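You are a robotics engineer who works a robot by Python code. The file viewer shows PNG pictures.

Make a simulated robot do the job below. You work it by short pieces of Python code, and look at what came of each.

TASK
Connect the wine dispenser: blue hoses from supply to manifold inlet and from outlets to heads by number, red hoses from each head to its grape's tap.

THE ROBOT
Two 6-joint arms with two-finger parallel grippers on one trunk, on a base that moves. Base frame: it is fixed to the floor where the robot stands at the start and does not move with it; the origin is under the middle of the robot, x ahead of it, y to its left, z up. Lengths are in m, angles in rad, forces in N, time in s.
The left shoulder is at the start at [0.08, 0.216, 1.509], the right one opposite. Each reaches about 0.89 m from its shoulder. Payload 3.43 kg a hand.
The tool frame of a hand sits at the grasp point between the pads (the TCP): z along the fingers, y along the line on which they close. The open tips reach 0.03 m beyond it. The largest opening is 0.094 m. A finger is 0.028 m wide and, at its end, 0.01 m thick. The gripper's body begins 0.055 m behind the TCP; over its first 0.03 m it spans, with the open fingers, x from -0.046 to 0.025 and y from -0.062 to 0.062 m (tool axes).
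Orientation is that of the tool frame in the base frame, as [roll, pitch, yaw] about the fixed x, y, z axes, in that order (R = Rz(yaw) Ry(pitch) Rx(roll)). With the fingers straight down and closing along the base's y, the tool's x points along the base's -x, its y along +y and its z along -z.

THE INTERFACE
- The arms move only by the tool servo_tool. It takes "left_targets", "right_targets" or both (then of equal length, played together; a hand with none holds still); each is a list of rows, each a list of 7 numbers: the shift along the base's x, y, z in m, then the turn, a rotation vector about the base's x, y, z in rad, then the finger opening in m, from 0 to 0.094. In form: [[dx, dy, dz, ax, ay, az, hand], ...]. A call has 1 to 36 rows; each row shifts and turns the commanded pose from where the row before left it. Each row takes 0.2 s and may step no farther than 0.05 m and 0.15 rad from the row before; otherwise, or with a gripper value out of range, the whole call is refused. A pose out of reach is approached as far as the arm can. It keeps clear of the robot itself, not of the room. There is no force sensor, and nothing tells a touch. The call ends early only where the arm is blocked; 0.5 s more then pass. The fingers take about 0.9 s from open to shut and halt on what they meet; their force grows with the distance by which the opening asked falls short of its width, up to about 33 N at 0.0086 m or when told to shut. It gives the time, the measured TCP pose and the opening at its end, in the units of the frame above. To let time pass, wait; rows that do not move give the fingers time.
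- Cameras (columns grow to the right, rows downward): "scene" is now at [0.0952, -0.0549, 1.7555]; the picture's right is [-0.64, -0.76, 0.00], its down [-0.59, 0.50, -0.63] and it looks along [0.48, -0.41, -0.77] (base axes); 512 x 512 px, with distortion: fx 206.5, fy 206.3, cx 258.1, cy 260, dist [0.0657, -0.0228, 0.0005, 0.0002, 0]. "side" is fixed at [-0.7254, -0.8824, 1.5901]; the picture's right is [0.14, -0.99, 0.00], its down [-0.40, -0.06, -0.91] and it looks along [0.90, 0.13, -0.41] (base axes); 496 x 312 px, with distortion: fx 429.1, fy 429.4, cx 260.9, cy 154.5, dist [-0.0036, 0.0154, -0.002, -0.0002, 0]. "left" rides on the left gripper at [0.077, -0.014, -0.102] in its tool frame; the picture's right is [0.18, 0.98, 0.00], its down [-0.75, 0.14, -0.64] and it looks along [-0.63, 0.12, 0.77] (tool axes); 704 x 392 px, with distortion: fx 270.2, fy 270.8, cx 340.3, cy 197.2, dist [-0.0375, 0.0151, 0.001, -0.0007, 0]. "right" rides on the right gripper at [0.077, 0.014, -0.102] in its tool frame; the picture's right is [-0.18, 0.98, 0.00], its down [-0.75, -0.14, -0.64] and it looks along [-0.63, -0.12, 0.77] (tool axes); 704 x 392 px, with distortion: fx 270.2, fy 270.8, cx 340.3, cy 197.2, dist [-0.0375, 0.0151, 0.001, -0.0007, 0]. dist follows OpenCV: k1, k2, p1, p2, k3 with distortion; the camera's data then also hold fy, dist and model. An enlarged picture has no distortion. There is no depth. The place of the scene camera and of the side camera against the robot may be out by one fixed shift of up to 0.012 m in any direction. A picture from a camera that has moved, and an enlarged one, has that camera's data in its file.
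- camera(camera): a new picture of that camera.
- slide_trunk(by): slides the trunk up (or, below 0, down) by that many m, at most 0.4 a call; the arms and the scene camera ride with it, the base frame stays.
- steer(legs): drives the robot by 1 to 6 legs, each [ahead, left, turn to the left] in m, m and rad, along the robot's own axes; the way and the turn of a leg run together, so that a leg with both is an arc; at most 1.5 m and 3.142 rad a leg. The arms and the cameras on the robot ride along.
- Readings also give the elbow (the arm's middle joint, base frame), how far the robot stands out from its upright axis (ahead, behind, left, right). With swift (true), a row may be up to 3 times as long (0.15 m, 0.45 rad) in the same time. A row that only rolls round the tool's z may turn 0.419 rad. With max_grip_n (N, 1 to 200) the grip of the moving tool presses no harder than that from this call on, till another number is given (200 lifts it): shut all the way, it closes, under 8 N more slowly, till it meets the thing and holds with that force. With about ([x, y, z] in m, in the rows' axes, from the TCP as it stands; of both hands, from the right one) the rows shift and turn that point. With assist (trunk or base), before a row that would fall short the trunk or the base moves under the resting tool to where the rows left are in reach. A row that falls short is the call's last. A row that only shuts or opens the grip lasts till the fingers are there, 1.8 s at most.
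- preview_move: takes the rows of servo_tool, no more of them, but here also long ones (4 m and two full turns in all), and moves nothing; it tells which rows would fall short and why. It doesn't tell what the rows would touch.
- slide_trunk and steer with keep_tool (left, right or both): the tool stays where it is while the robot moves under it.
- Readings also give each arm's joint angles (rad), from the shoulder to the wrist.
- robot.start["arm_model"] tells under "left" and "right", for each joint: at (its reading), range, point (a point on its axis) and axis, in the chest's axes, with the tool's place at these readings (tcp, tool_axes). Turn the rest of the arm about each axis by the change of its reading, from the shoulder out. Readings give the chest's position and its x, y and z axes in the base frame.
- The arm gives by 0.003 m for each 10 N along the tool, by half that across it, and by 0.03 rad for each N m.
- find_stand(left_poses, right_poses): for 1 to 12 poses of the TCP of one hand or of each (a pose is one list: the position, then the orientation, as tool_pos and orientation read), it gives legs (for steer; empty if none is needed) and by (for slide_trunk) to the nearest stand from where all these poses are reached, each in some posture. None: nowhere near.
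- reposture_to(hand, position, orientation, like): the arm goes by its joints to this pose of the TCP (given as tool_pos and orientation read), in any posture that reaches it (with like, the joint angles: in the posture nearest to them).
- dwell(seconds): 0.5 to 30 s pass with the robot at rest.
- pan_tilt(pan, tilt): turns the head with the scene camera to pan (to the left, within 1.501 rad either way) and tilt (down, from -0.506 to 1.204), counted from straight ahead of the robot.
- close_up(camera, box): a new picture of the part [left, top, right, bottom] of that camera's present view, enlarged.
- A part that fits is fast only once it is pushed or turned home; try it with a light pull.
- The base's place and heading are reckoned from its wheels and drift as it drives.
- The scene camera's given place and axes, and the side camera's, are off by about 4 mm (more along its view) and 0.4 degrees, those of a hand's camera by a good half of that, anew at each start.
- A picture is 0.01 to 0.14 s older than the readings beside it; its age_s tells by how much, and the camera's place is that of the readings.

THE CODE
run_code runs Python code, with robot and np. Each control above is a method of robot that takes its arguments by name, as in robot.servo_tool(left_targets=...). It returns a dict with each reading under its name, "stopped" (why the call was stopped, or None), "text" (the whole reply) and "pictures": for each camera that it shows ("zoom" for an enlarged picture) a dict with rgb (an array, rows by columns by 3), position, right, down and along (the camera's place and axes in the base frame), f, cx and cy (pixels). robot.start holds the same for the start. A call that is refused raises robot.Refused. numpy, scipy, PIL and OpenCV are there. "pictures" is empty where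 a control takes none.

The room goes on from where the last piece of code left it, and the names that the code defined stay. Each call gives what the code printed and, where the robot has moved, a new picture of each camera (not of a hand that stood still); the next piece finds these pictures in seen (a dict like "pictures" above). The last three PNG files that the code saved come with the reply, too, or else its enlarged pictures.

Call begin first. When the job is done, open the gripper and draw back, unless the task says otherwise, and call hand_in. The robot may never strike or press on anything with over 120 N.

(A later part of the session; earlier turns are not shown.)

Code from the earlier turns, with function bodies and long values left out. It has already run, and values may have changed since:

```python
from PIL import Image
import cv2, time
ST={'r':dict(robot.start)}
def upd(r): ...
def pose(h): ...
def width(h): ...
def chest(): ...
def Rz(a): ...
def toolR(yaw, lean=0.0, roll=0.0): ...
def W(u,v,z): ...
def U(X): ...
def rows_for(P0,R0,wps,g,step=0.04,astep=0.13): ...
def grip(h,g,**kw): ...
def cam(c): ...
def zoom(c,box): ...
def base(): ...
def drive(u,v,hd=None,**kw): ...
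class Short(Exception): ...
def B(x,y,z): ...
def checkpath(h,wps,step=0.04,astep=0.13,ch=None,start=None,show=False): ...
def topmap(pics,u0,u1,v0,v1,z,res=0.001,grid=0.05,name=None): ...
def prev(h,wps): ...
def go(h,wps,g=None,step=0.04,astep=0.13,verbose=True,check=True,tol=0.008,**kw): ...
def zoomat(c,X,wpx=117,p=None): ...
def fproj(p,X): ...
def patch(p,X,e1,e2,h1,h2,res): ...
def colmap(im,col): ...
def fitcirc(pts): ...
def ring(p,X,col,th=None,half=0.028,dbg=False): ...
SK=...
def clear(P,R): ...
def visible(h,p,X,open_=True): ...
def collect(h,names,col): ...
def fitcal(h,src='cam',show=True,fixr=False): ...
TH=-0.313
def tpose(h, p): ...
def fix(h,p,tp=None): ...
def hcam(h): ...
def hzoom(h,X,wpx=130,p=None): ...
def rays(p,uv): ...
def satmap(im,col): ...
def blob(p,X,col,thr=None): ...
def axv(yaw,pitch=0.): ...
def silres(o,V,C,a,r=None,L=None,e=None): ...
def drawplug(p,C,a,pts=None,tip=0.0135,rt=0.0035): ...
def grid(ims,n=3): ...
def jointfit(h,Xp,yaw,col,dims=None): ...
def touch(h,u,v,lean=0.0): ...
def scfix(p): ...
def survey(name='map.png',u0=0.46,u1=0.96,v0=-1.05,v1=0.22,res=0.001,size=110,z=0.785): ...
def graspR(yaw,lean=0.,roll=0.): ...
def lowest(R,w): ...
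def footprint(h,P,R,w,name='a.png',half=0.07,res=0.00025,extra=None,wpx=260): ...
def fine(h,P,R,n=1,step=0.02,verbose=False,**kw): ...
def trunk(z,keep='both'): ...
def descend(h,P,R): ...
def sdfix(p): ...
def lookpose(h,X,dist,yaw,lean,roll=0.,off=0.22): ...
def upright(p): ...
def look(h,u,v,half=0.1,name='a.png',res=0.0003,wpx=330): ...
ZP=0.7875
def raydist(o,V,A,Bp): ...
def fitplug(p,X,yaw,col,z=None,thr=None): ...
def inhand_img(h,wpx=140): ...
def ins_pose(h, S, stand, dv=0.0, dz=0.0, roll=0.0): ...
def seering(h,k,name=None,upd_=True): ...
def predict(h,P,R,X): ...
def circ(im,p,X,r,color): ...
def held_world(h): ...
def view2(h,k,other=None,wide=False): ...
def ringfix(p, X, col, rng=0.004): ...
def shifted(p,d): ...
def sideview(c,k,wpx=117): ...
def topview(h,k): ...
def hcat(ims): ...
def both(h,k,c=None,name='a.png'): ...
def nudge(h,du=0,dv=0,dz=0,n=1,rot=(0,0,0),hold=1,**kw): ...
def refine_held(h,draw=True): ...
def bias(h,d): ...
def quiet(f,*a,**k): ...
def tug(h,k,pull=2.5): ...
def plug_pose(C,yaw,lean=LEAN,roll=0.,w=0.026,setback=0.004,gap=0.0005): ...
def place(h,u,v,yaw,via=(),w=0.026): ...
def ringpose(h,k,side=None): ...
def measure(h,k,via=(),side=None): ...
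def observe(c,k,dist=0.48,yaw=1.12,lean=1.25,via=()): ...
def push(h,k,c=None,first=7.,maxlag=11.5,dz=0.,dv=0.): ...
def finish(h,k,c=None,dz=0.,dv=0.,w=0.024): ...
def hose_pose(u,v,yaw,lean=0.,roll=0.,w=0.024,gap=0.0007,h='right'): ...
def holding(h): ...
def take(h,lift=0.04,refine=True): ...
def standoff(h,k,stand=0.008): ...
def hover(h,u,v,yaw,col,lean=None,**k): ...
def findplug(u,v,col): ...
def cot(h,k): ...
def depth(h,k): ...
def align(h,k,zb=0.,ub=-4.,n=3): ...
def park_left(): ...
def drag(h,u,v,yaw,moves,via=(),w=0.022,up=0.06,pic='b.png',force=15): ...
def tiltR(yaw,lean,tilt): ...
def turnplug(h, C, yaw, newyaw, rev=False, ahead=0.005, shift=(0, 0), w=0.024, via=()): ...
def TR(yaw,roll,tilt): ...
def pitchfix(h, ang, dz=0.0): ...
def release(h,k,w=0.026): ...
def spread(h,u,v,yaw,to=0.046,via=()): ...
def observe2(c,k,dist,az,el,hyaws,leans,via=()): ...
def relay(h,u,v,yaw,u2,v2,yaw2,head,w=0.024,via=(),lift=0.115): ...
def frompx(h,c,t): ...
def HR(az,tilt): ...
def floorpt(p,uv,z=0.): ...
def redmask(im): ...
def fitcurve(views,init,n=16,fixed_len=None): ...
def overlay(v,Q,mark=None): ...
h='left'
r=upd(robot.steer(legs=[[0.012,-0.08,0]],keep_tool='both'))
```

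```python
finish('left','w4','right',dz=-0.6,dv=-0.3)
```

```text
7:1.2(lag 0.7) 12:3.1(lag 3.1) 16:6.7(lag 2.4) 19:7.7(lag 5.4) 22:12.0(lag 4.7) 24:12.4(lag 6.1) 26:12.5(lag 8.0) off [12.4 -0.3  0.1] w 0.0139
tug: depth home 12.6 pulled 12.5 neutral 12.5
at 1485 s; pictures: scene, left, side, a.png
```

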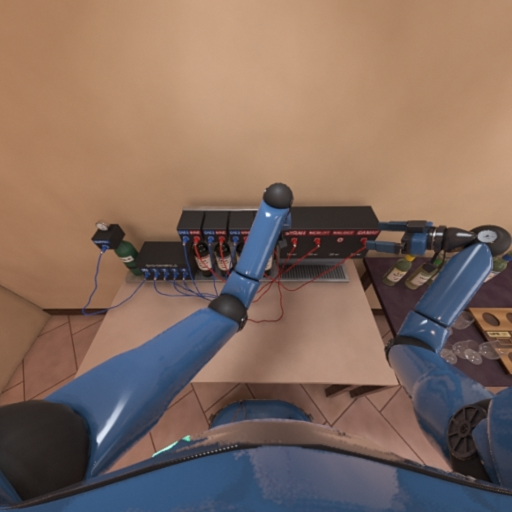

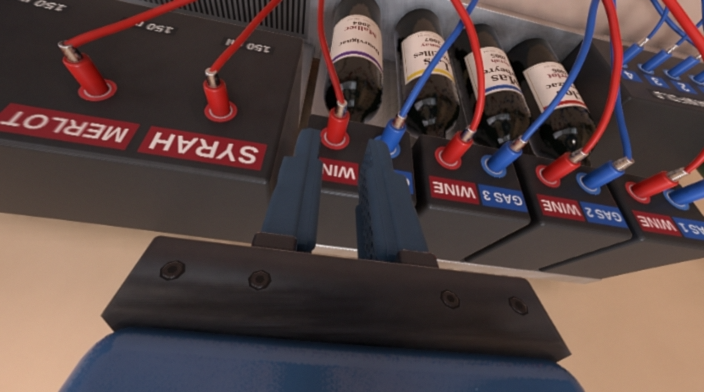

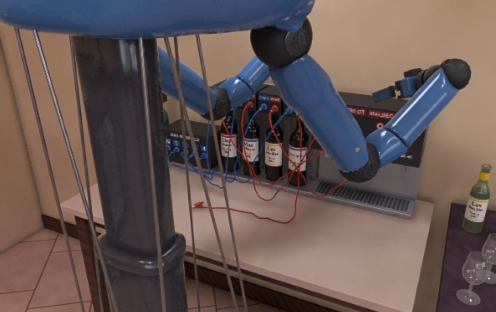

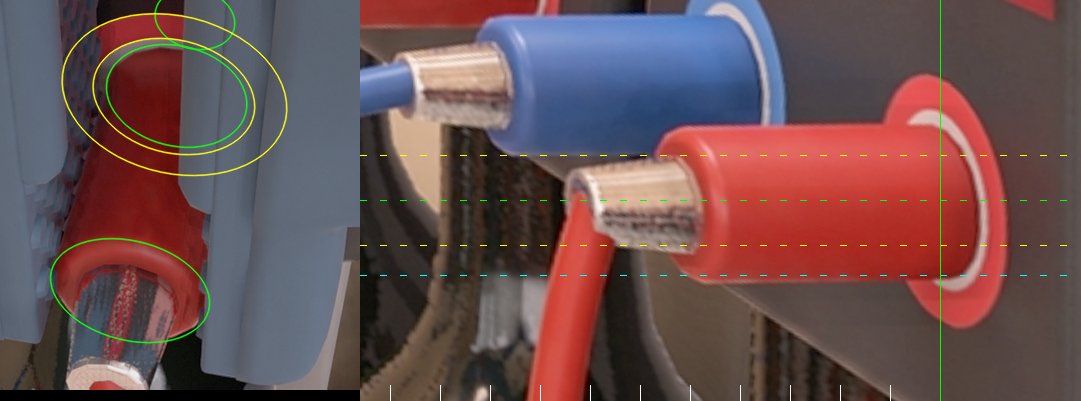

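```python
go('left',[(W(0.77,-0.48,1.17),graspR(0,0.6)),(W(0.68,-0.34,1.0),graspR(0,0.25)),(W(0.675,-0.29,0.90),graspR(0,0.15))],g=0.03)
go('right',[(W(0.74,-0.92,1.18),graspR(0.4,0.8)),(W(0.68,-0.90,1.02),graspR(0,0.3))],g=0.03)
look('left',0.69,-0.31,0.08)
```

```text
left at [ 0.6743 -0.2903  0.8966] err [-0.7 -0.3 -3.4] ang [0.    0.003 0.004] w 0.0294 q [0.052, -0.061, 0.0, 1.733, 0.009, -1.525, -0.045]
right at [ 0.6787 -0.9008  1.0193] err [-1.3 -0.8 -0.7] ang [ 0.     0.005 -0.005] w 0.0295 q [0.48, 0.03, 0.0, 1.998, 0.136, -1.761, -0.433]
at 1490 s; pictures: scene, right, left, side, a.png
```

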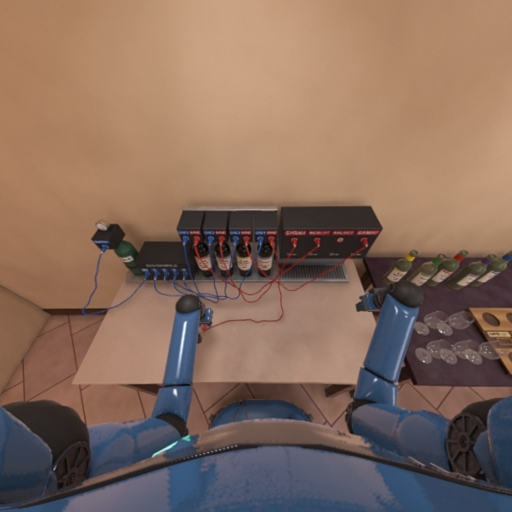

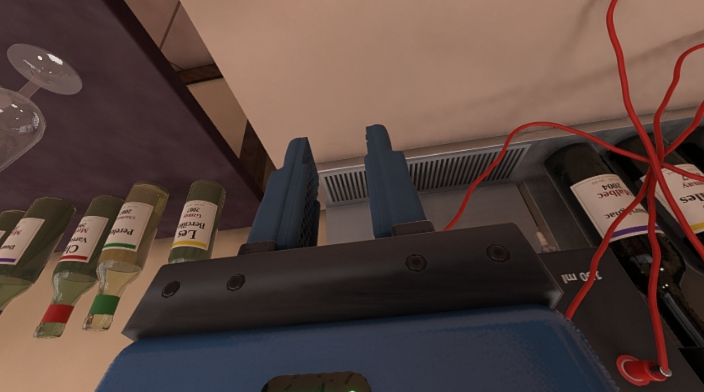

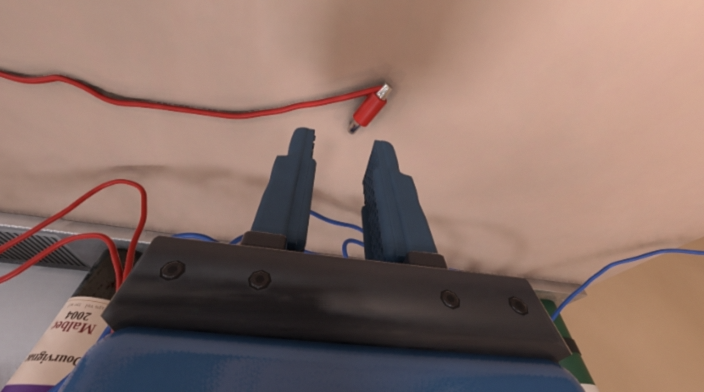

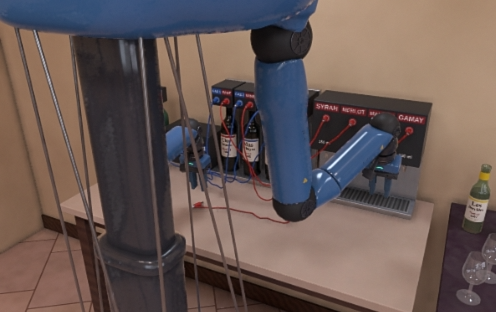

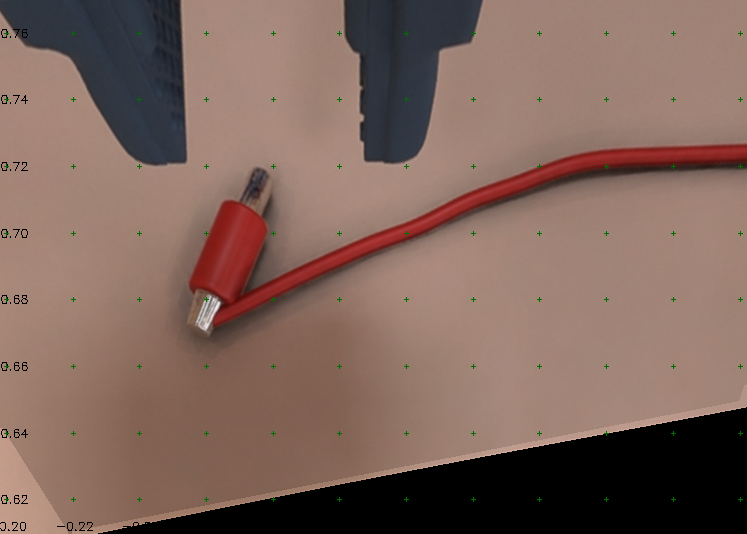

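```python
relay('left',0.7025,-0.326,-1.17,0.675,-0.365,-1.2,1.4)
go('left',[(W(0.655,-0.26,0.91),graspR(0,0.15))])
look('left',0.65,-0.27,0.09)
```

```text
fine err [ 0.5  0.1 -1.1] [-0.001 -0.004  0.004]
width 0.0044
left at [ 0.6577 -0.2587  0.9088] err [ 2.7  1.3 -1.2] ang [-0.004  0.001 -0.001] w 0.0301 q [0.157, -0.101, 0.0, 1.813, 0.026, -1.564, -0.152]
at 1507 s; pictures: scene, left, side, b.png, a.png
```

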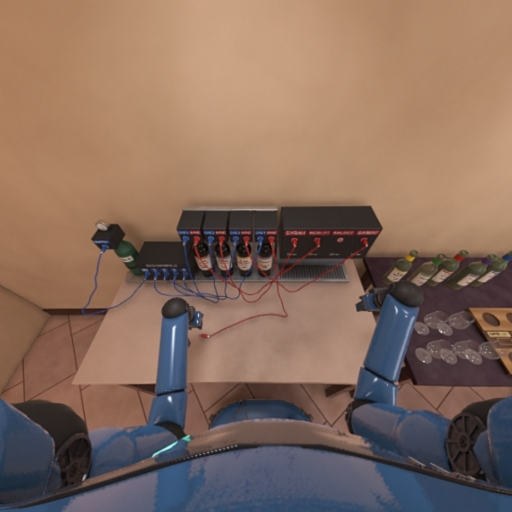

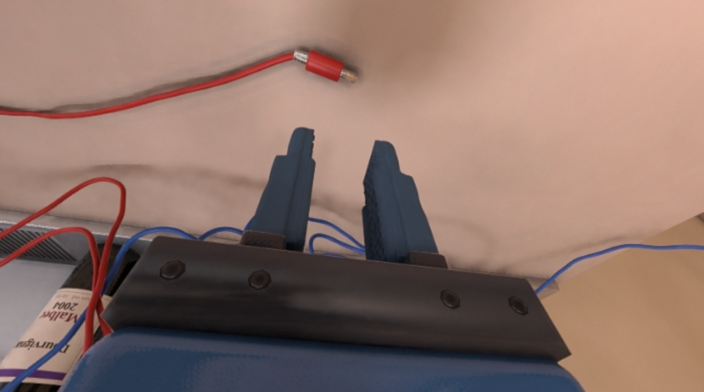

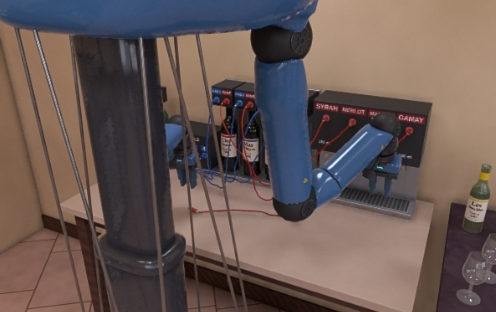

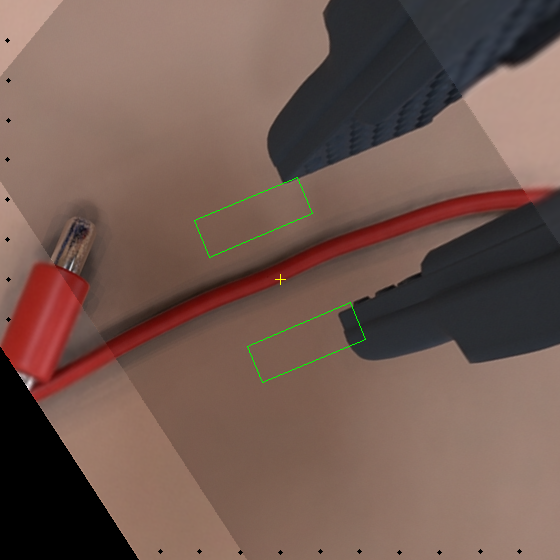

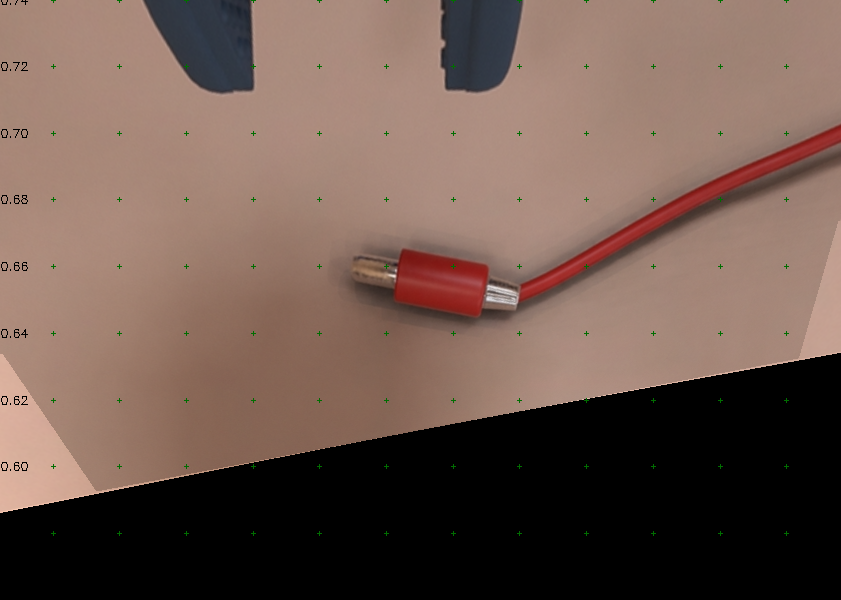

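```python
go('left',[(W(0.63,-0.12,1.0),graspR(0,0.3)),(W(0.62,0.02,1.03),graspR(0,0.55))])
go('right',[(W(0.68,-0.72,0.96),graspR(0.6,0.2))])
trunk(1.39,keep='both')
h='right'
via=[(W(0.67,-0.50,0.92),graspR(1.2,0.15))]
P,R=plug_pose(W(0.6555,-0.276,ZP),TH+1.41,0.15,0,0.026)
t=prev(h,via+[(P+[0,0,0.045],R),(P,R),(P+W(0.01,0.01,-0.003),R)]);print(t)
if t is None: hover(h,0.6555,-0.276,1.41,'r',via=via)
```

```text
left at [0.6192 0.0187 1.0308] err [-0.8 -1.3  0.8] ang [-0.005 -0.002  0.   ] w 0.0301 q [1.021, 0.11, 0.0, 1.871, 0.468, -1.658, -0.899]
right at [ 0.6771 -0.7198  0.9604] err [-2.9  0.2  0.4] ang [ 0.002 -0.001  0.006] w 0.0295 q [0.017, -0.049, 0.0, 1.913, 0.12, -1.698, -0.6]
chest 1.3922 [0.6192 0.0184 1.0296] [ 0.6776 -0.7195  0.9608]
None
plug [ 0.6542 -0.275   0.7875] 1.382 med 0.083 reach None c [-0.0055 -0.      0.0259]
at 1516 s; pictures: scene, right, left, side, a.png
```

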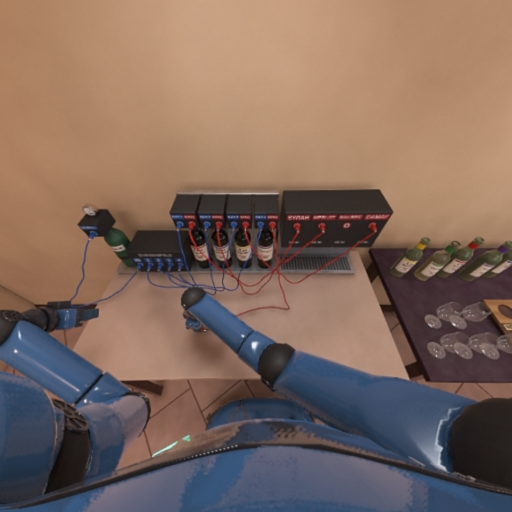

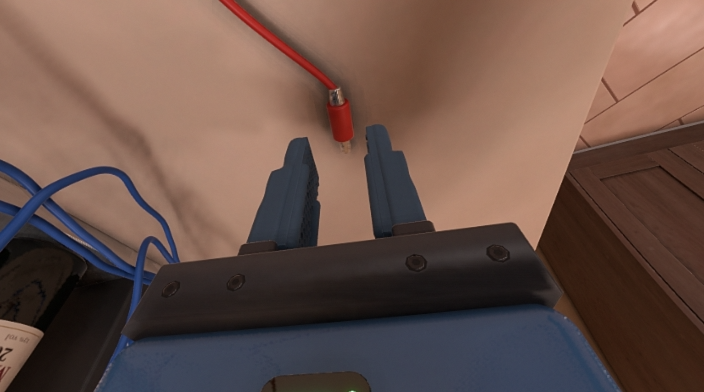

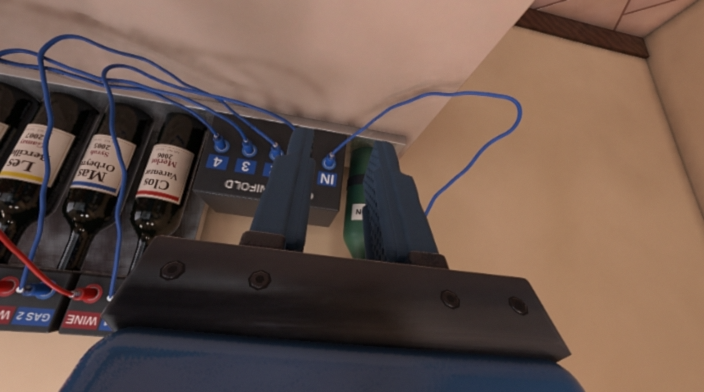

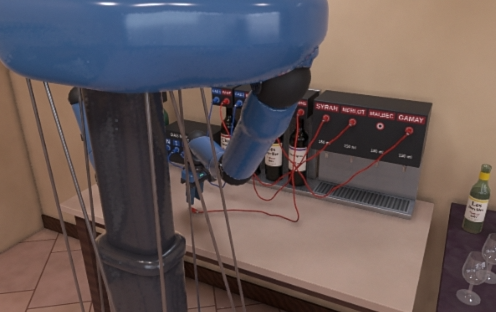

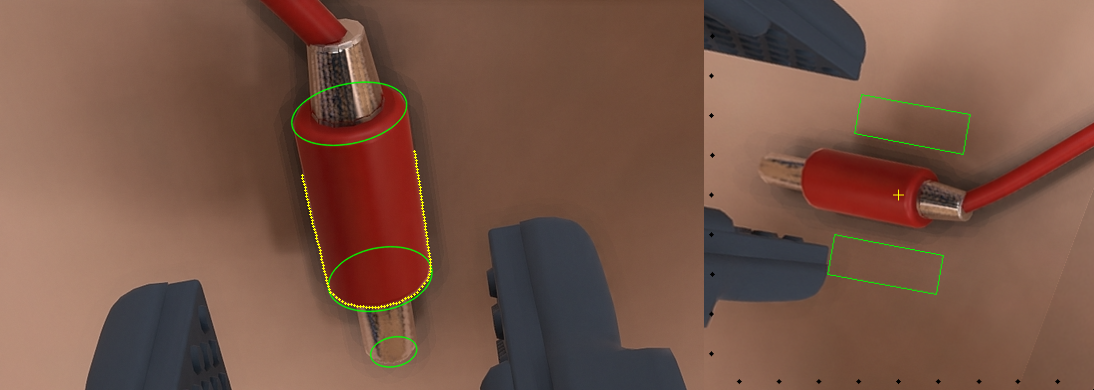

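```python
h='right';take(h)
go(h,[(W(0.65,-0.36,0.95),graspR(1.2,0.15))],step=0.02)
trunk(1.509,keep='both');holding(h)
k='Malbec';v=U(SK[k])[1]
wp=[(W(0.67,-0.48,1.08),tiltR(0.8,0.15,0.25)),(W(0.69,-0.64,1.14),tiltR(0.3,0.15,0.4)),(W(0.73,-0.80,1.16),graspR(0,0.55)),(W(0.79,v,1.17),graspR(0,0.5)),(W(0.84,v,1.15),graspR(0,0.3))]
t=prev(h,wp+[ins_pose(h,SK[k],0.03),ins_pose(h,SK[k],-0.03)]);print(t)
assert t is None
go(h,wp,step=0.025,astep=0.1)
standoff(h,k)
observe2('left',k,0.50,-1.12,0.25,[-1.1,-1.0,-0.8],[1.12,1.25],via=[(W(0.68,-0.15,1.22),graspR(-0.5,0.9))])
both(h,k,'left')
```

```text
grasp err [-0.1  0.4  0.5]
width 0.0135 c [-0.0049  0.      0.027 ] lean 0.158
held shift y,up mm 0.44 0.43 res 0.03
held shift y,up mm 0.01 -0.01 res 0.03
right at [ 0.6512 -0.3611  0.9491] err [ 1.2 -1.1 -0.9] ang [ 0.001 -0.004  0.002] w 0.0135 q [-0.815, 0.382, 0.0, 1.566, 0.058, -1.805, -0.372]
chest 1.5085 [0.6189 0.0177 1.0304] [ 0.6514 -0.3595  0.949 ]
None
right at [ 0.8379 -0.8424  1.1508] err [-2.1  0.9  0.8] ang [ 0.008 -0.002 -0.004] w 0.0135 q [0.22, 0.464, 0.0, 1.695, 0.072, -1.866, -0.183]
fine err [-0.7  0.6  1.6] [ 0.    -0.001 -0.   ]
observer [ 0.7671 -0.5126  1.2543] -1.1 1.12 [0.087 0.421]
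right ring shift [ 0.  -0.5  0.4] score 27.3 tip-ring mm [-8.8  1.2  1.1]
left ring shift [-0.   0.6 -1.4] score 62.5
at 1539 s; pictures: scene, right, left, side, b.png, a.png
```

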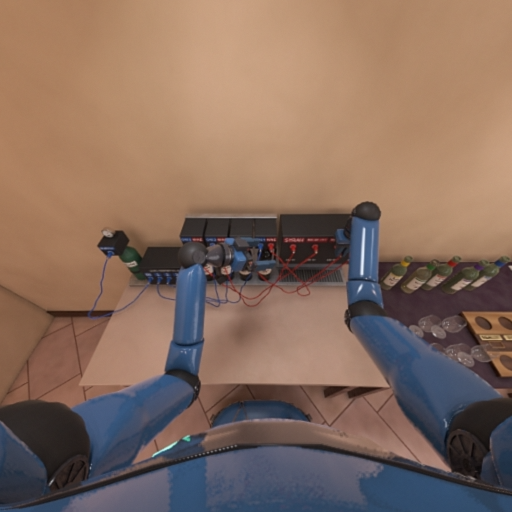

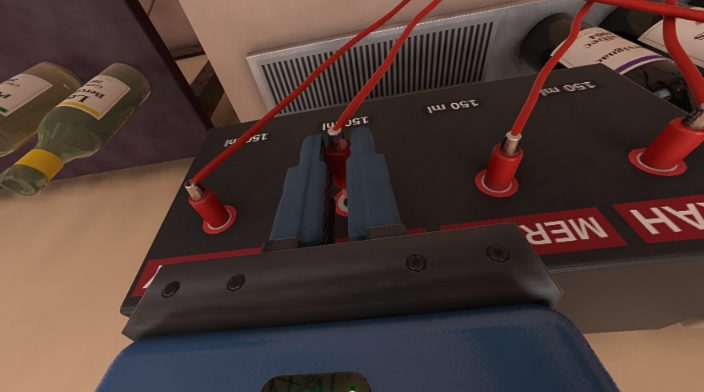

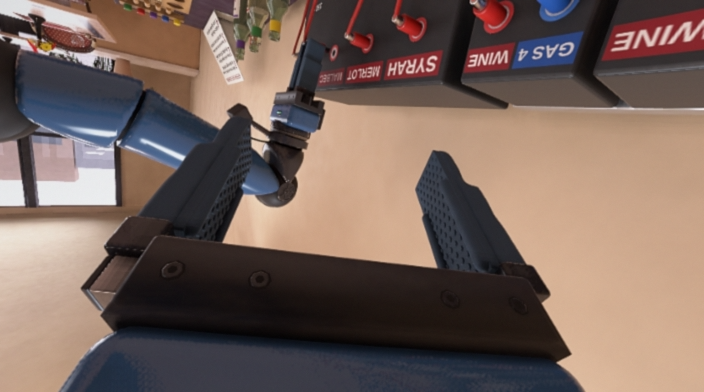

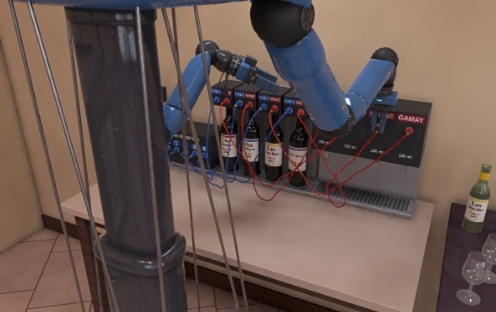

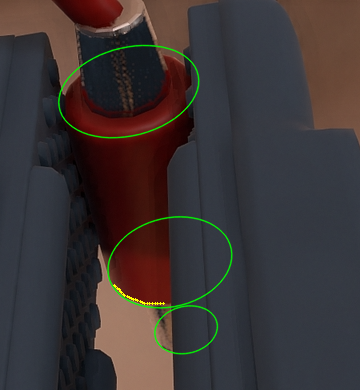

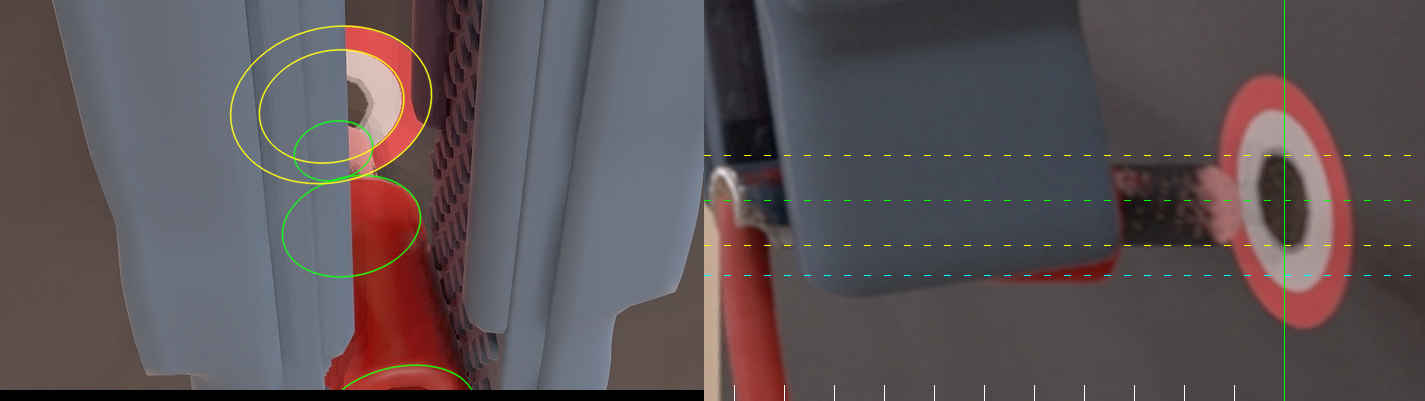

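```python
align(h,k,zb=1.2,ub=-6)
both(h,k,'left')
```

```text
align (-8.8 1.2 1.1) (-5.8 -0.9 2.4) (-6.0 0.6 1.1) (-6.1 0.6 1.2)
right ring shift [ 0.  -0.4 -1.3] score 26.1 tip-ring mm [-6.4  0.6  1.5]
left ring shift [ 0.  -0.5 -0.7] score 55.5
at 1541 s; pictures: scene, side, a.png
```

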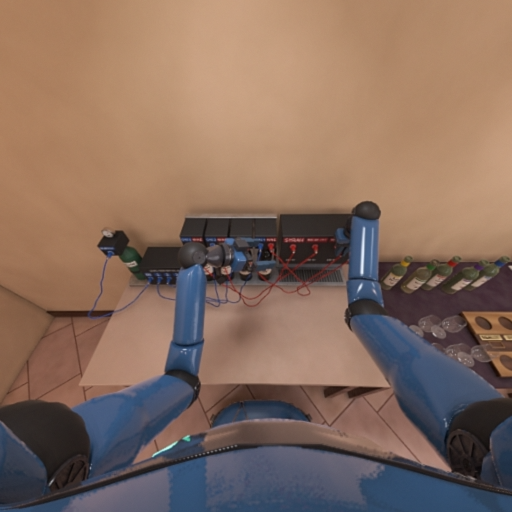

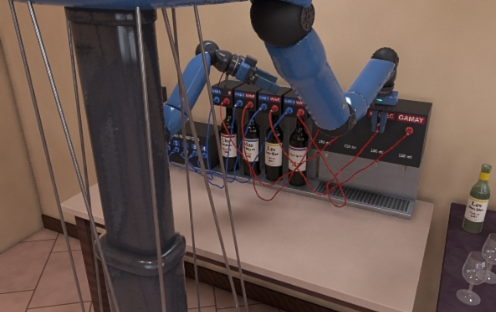

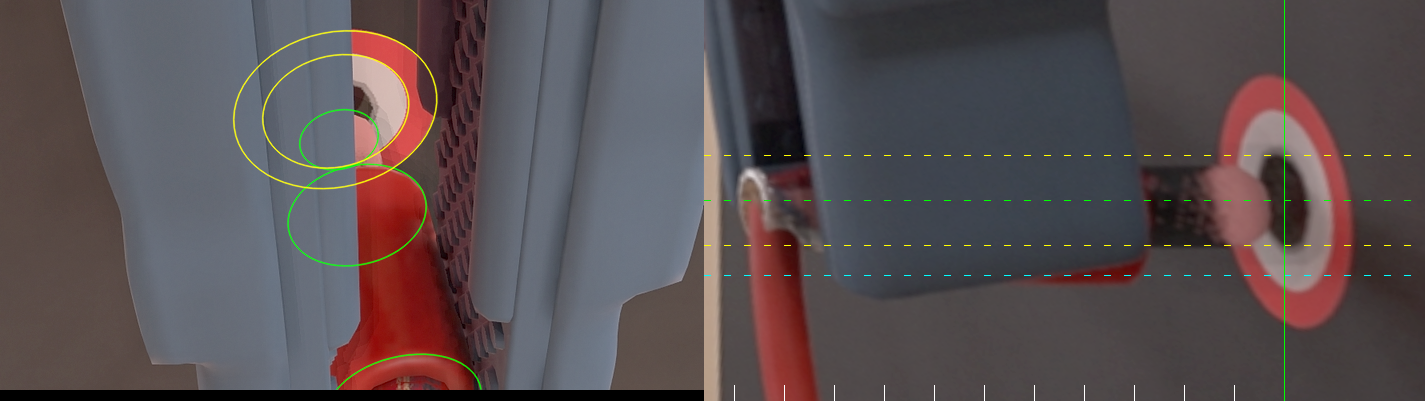

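```python
print(ST['r']['clock'],width('right'),U(pose('right')[0]))
both('right','Malbec','left')
```

```text
1540.6 0.0135 [ 0.8877 -0.844   1.1309]
right ring shift [ 0.  -0.4 -1.3] score 26.0 tip-ring mm [-6.4  0.6  1.5]
left ring shift [ 0.  -0.5 -0.7] score 56.9
at 1541 s; pictures: a.png
```

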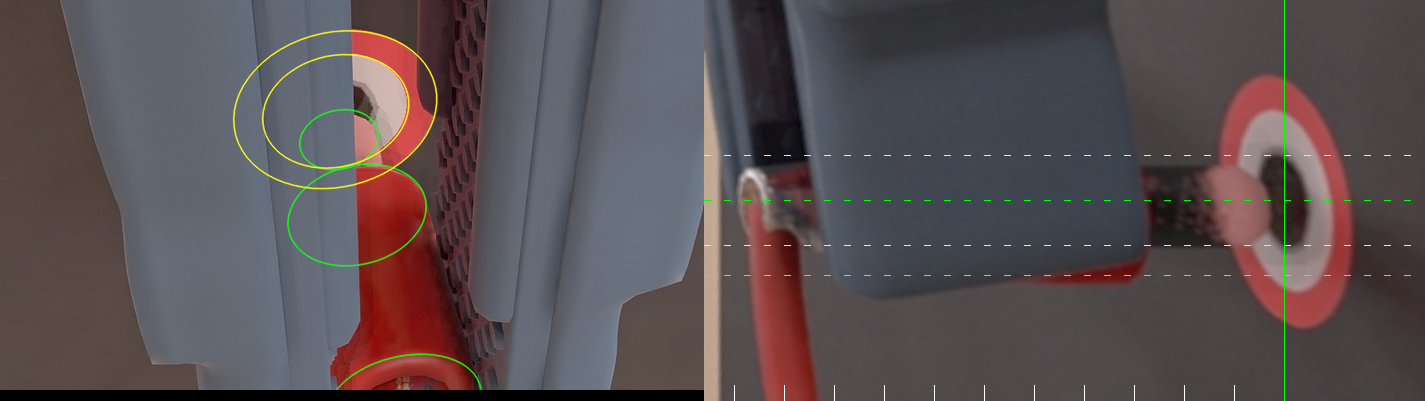

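```python
finish('right','Malbec','left',dz=0.4,dv=-0.4)
```

```text
7:2.3(lag 1.8) 12:6.7(lag 3.1) 16:7.6(lag 6.0) 19:8.8(lag 8.0) 22:12.9(lag 6.1) 24:12.9(lag 8.2) off [11.2  0.2  1.5] w 0.0135
tug: depth home 12.9 pulled 12.9 neutral 12.8
at 1551 s; pictures: scene, right, side, a.png
```

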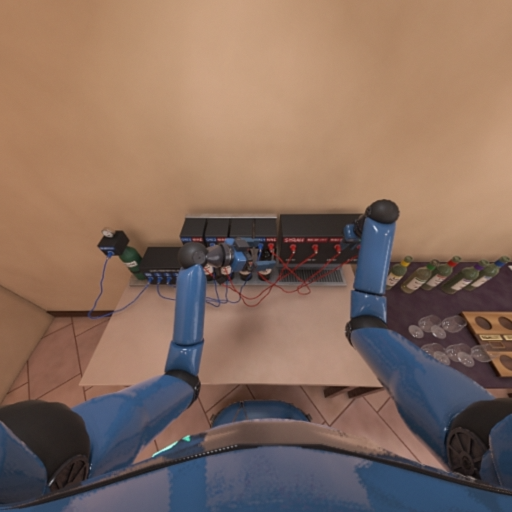

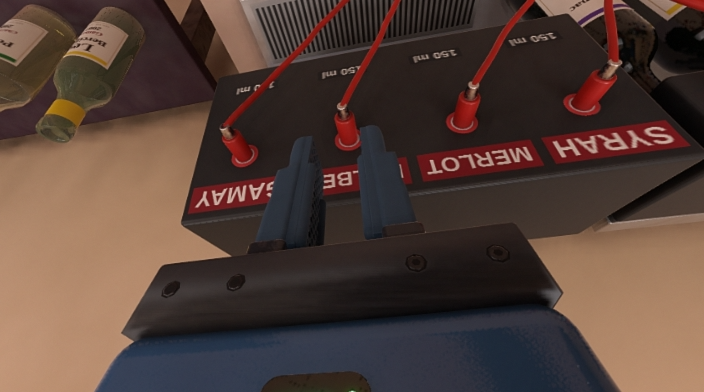

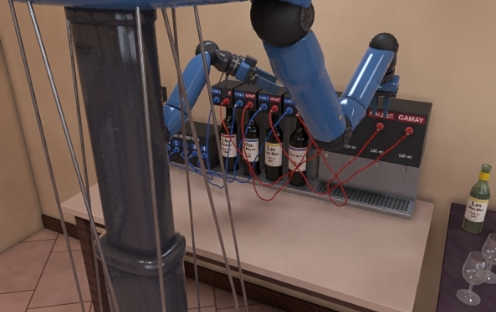

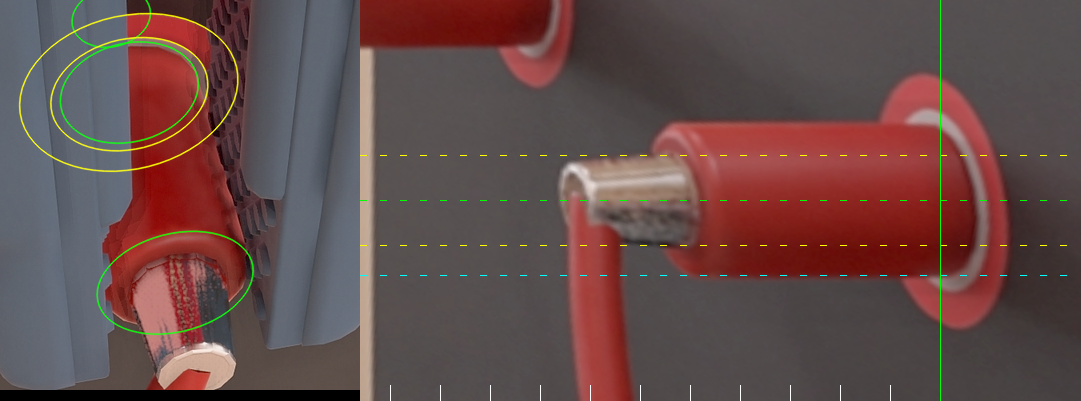

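```python
tiles={}
def shot(c,k):
    X=SK[k]-W(0.015,0,0);z=hzoom(c,X,118);p=hcam(c)
    d=X-np.array(z['position']);dist=np.linalg.norm(d);d/=dist
    e1=W(0,-1,0)-d*(d@W(0,-1,0));e1/=np.linalg.norm(e1);e2=np.cross(d,e1)
    im=patch(z,X,e1,e2,0.028,0.028,0.0002);im=np.clip(255*(im/255.)**0.75,0,255).astype(np.uint8).copy()
    cv2.putText(im,k,(4,18),0,0.6,(255,255,0),2);tiles[k]=im
go('right',[(W(0.80,-0.80,1.23),graspR(0,0.75))],g=0.094,verbose=False)
for k in['Malbec','Merlot','Gamay','Syrah']: shot('right',k)
go('right',[(W(0.70,-0.95,1.15),graspR(0,0.65)),(W(0.56,-1.0,1.08),graspR(0,0.6))],verbose=False)
for v,ks in[(-0.52,['w4','g4','w3']),(-0.39,['g3','w2']),(-0.28,['g2','w1','g1'])]:
    go('left',[(W(0.80,v,1.24),graspR(0,0.75))],g=0.094,verbose=False)
    for k in ks: shot('left',k)
Image.fromarray(np.vstack([np.hstack([tiles[k] for k in row]) for row in[['g1','w1','g2','w2'],['g3','w3','g4','w4'],['Syrah','Merlot','Malbec','Gamay']]])).save('a.png')
```

```text
at 1560 s; pictures: scene, right, left, side, a.png
```

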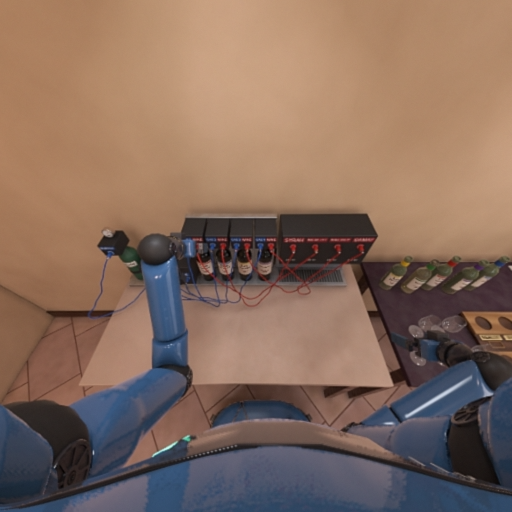

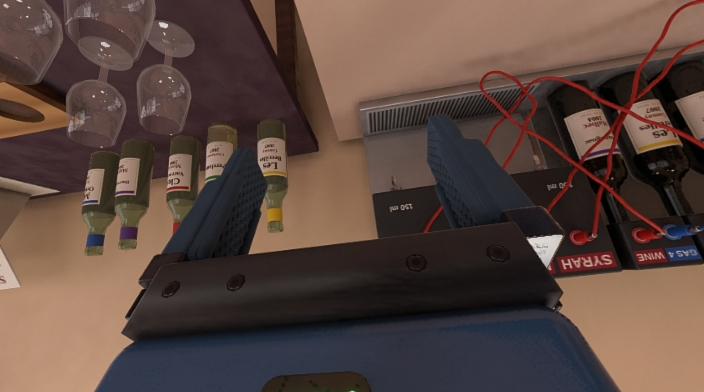

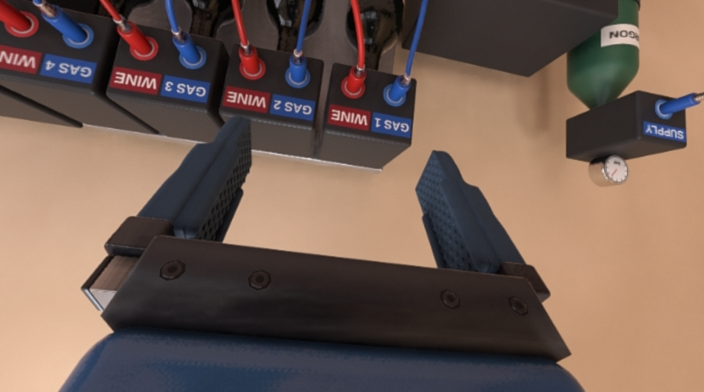

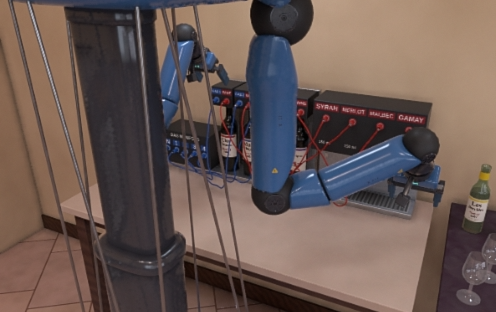

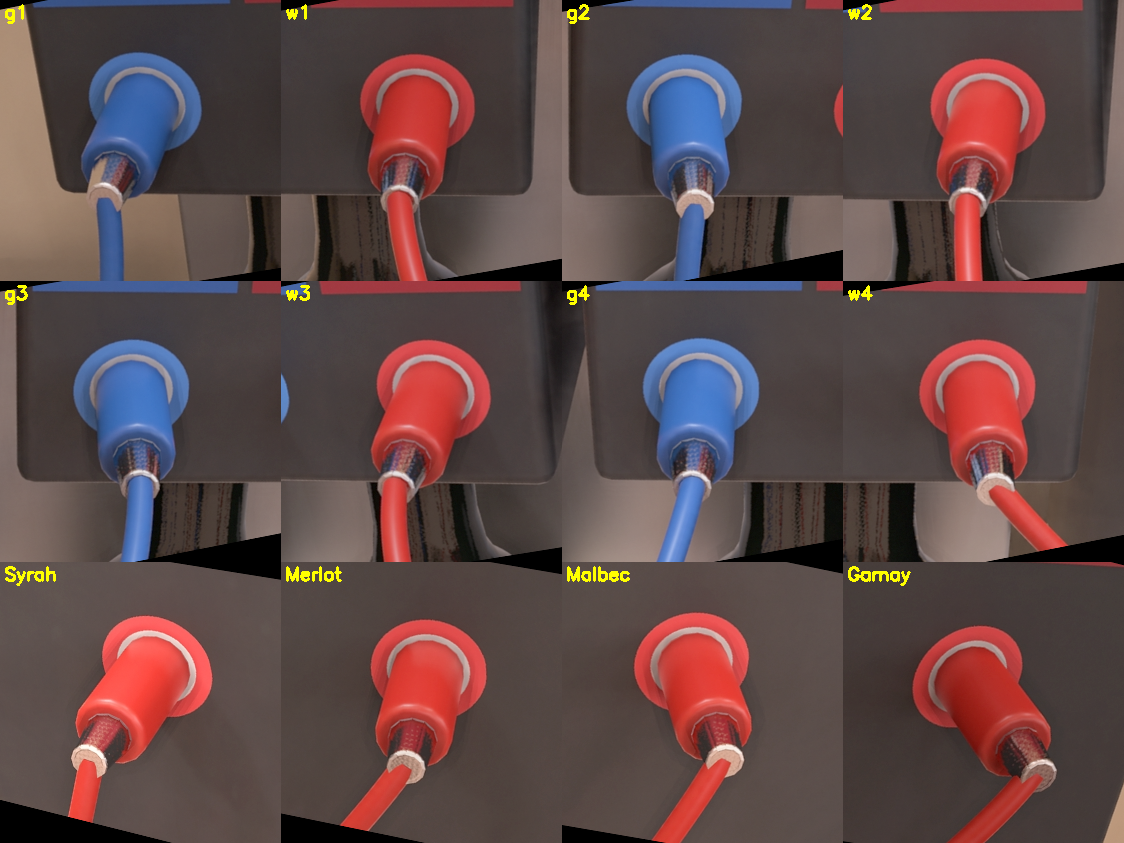

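```python
go('left',[(W(0.72,-0.16,1.17),graspR(0,0.65)),(W(0.71,-0.04,1.04),graspR(0,0.5))],verbose=False)
for k in['IN','m1','m2','m3','m4']: shot('left',k)
go('left',[(W(0.72,0.02,1.16),graspR(0.1,0.85))],verbose=False)
shot('left','sup')
Image.fromarray(np.vstack([np.hstack([tiles[k] for k in row]) for row in[['sup','IN','m1'],['m2','m3','m4']]])).save('a.png')
go('left',[(W(0.58,0.0,1.08),graspR(0,0.6))],g=0.094,verbose=False)
z1=zoomat('scene',W(0.90,-0.40,0.96),120);z2=zoomat('scene',W(0.90,-0.74,0.96),120);z0=zoomat('scene',W(0.88,-0.06,0.93),120)
Image.fromarray(hcat([z0['rgb'],z1['rgb'],z2['rgb']])).save('b.png')
```

```text
at 1565 s; pictures: scene, left, side, a.png, b.png
```

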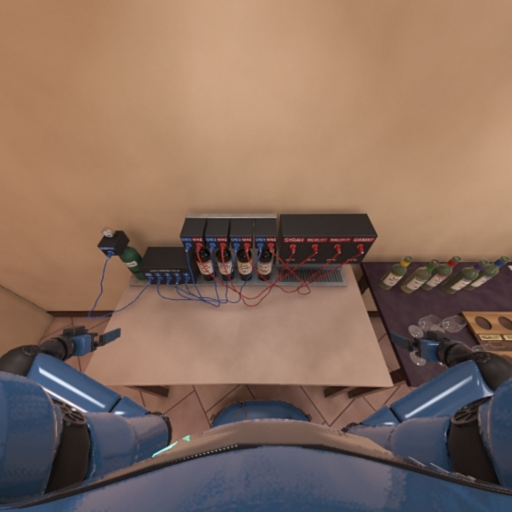

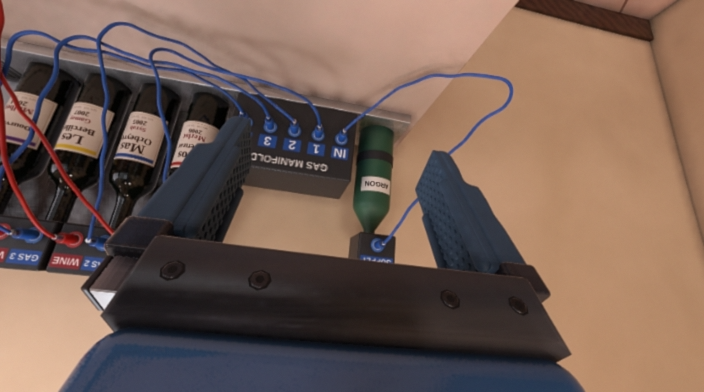

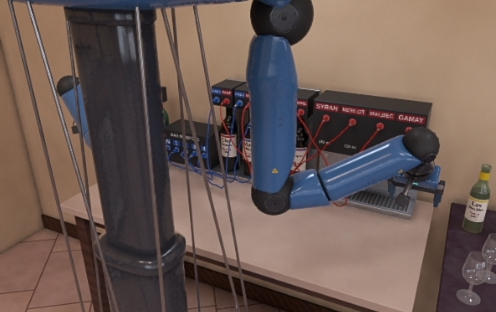

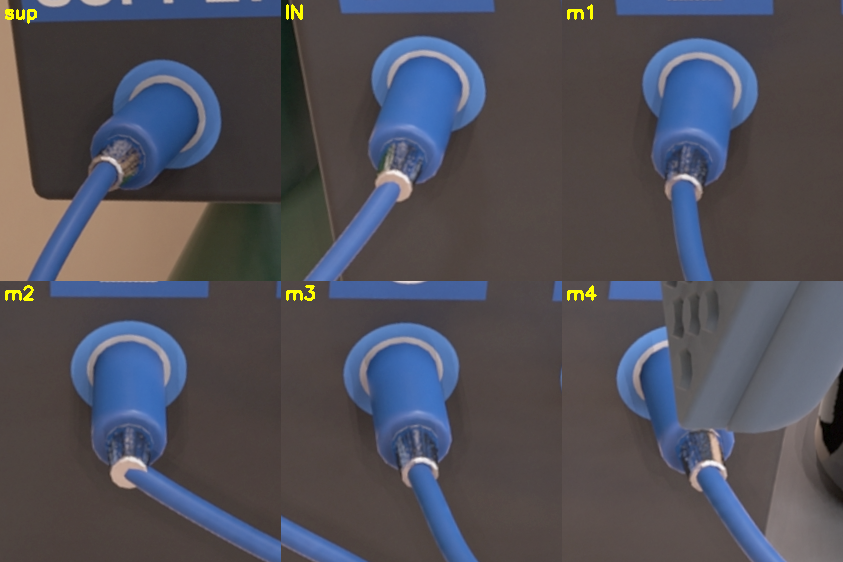

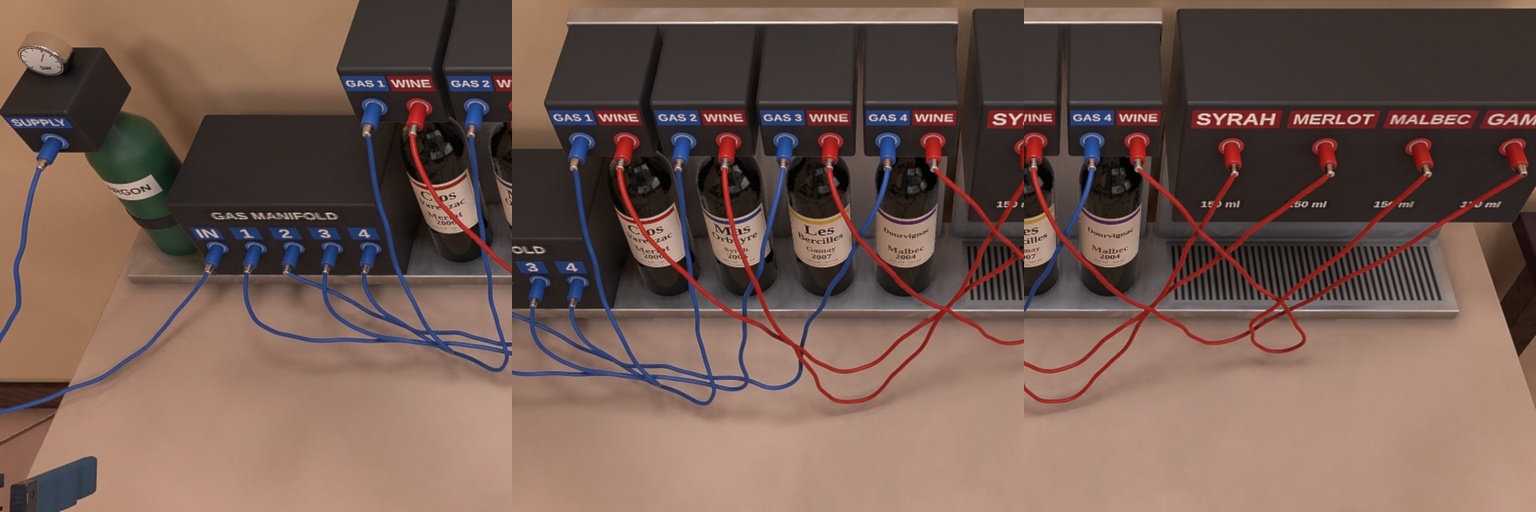

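```python
r=upd(robot.dwell(seconds=5));print(width('left'),width('right'),U(pose('left')[0]),U(pose('right')[0]))
Image.fromarray(zoom('scene',[85,170,395,400])['rgb']).save('a.png')
```

```text
0.0937 0.0936 [ 0.5781 -0.0005  1.0803] [ 0.5578 -0.9989  1.0799]
at 1570 s; pictures: scene, side, a.png
```

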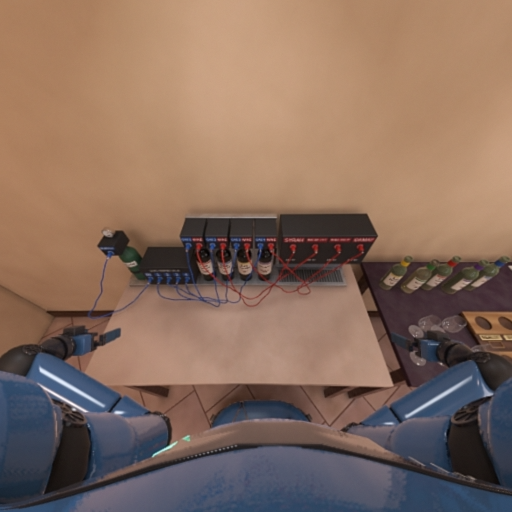

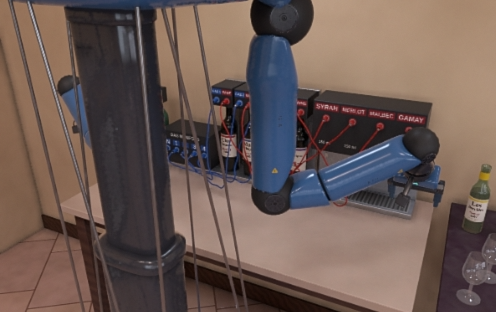

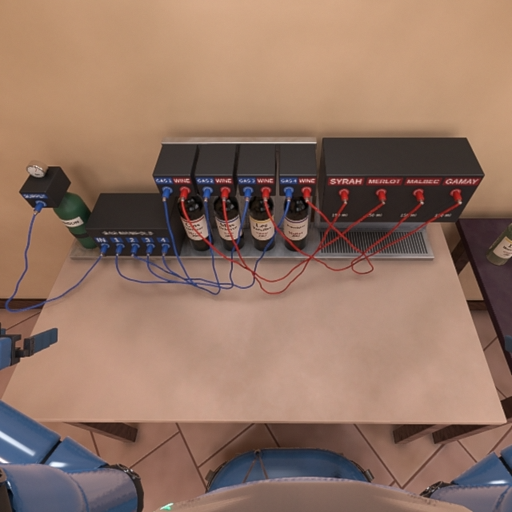

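Request:
hand_in()

```text
Handed in.
```

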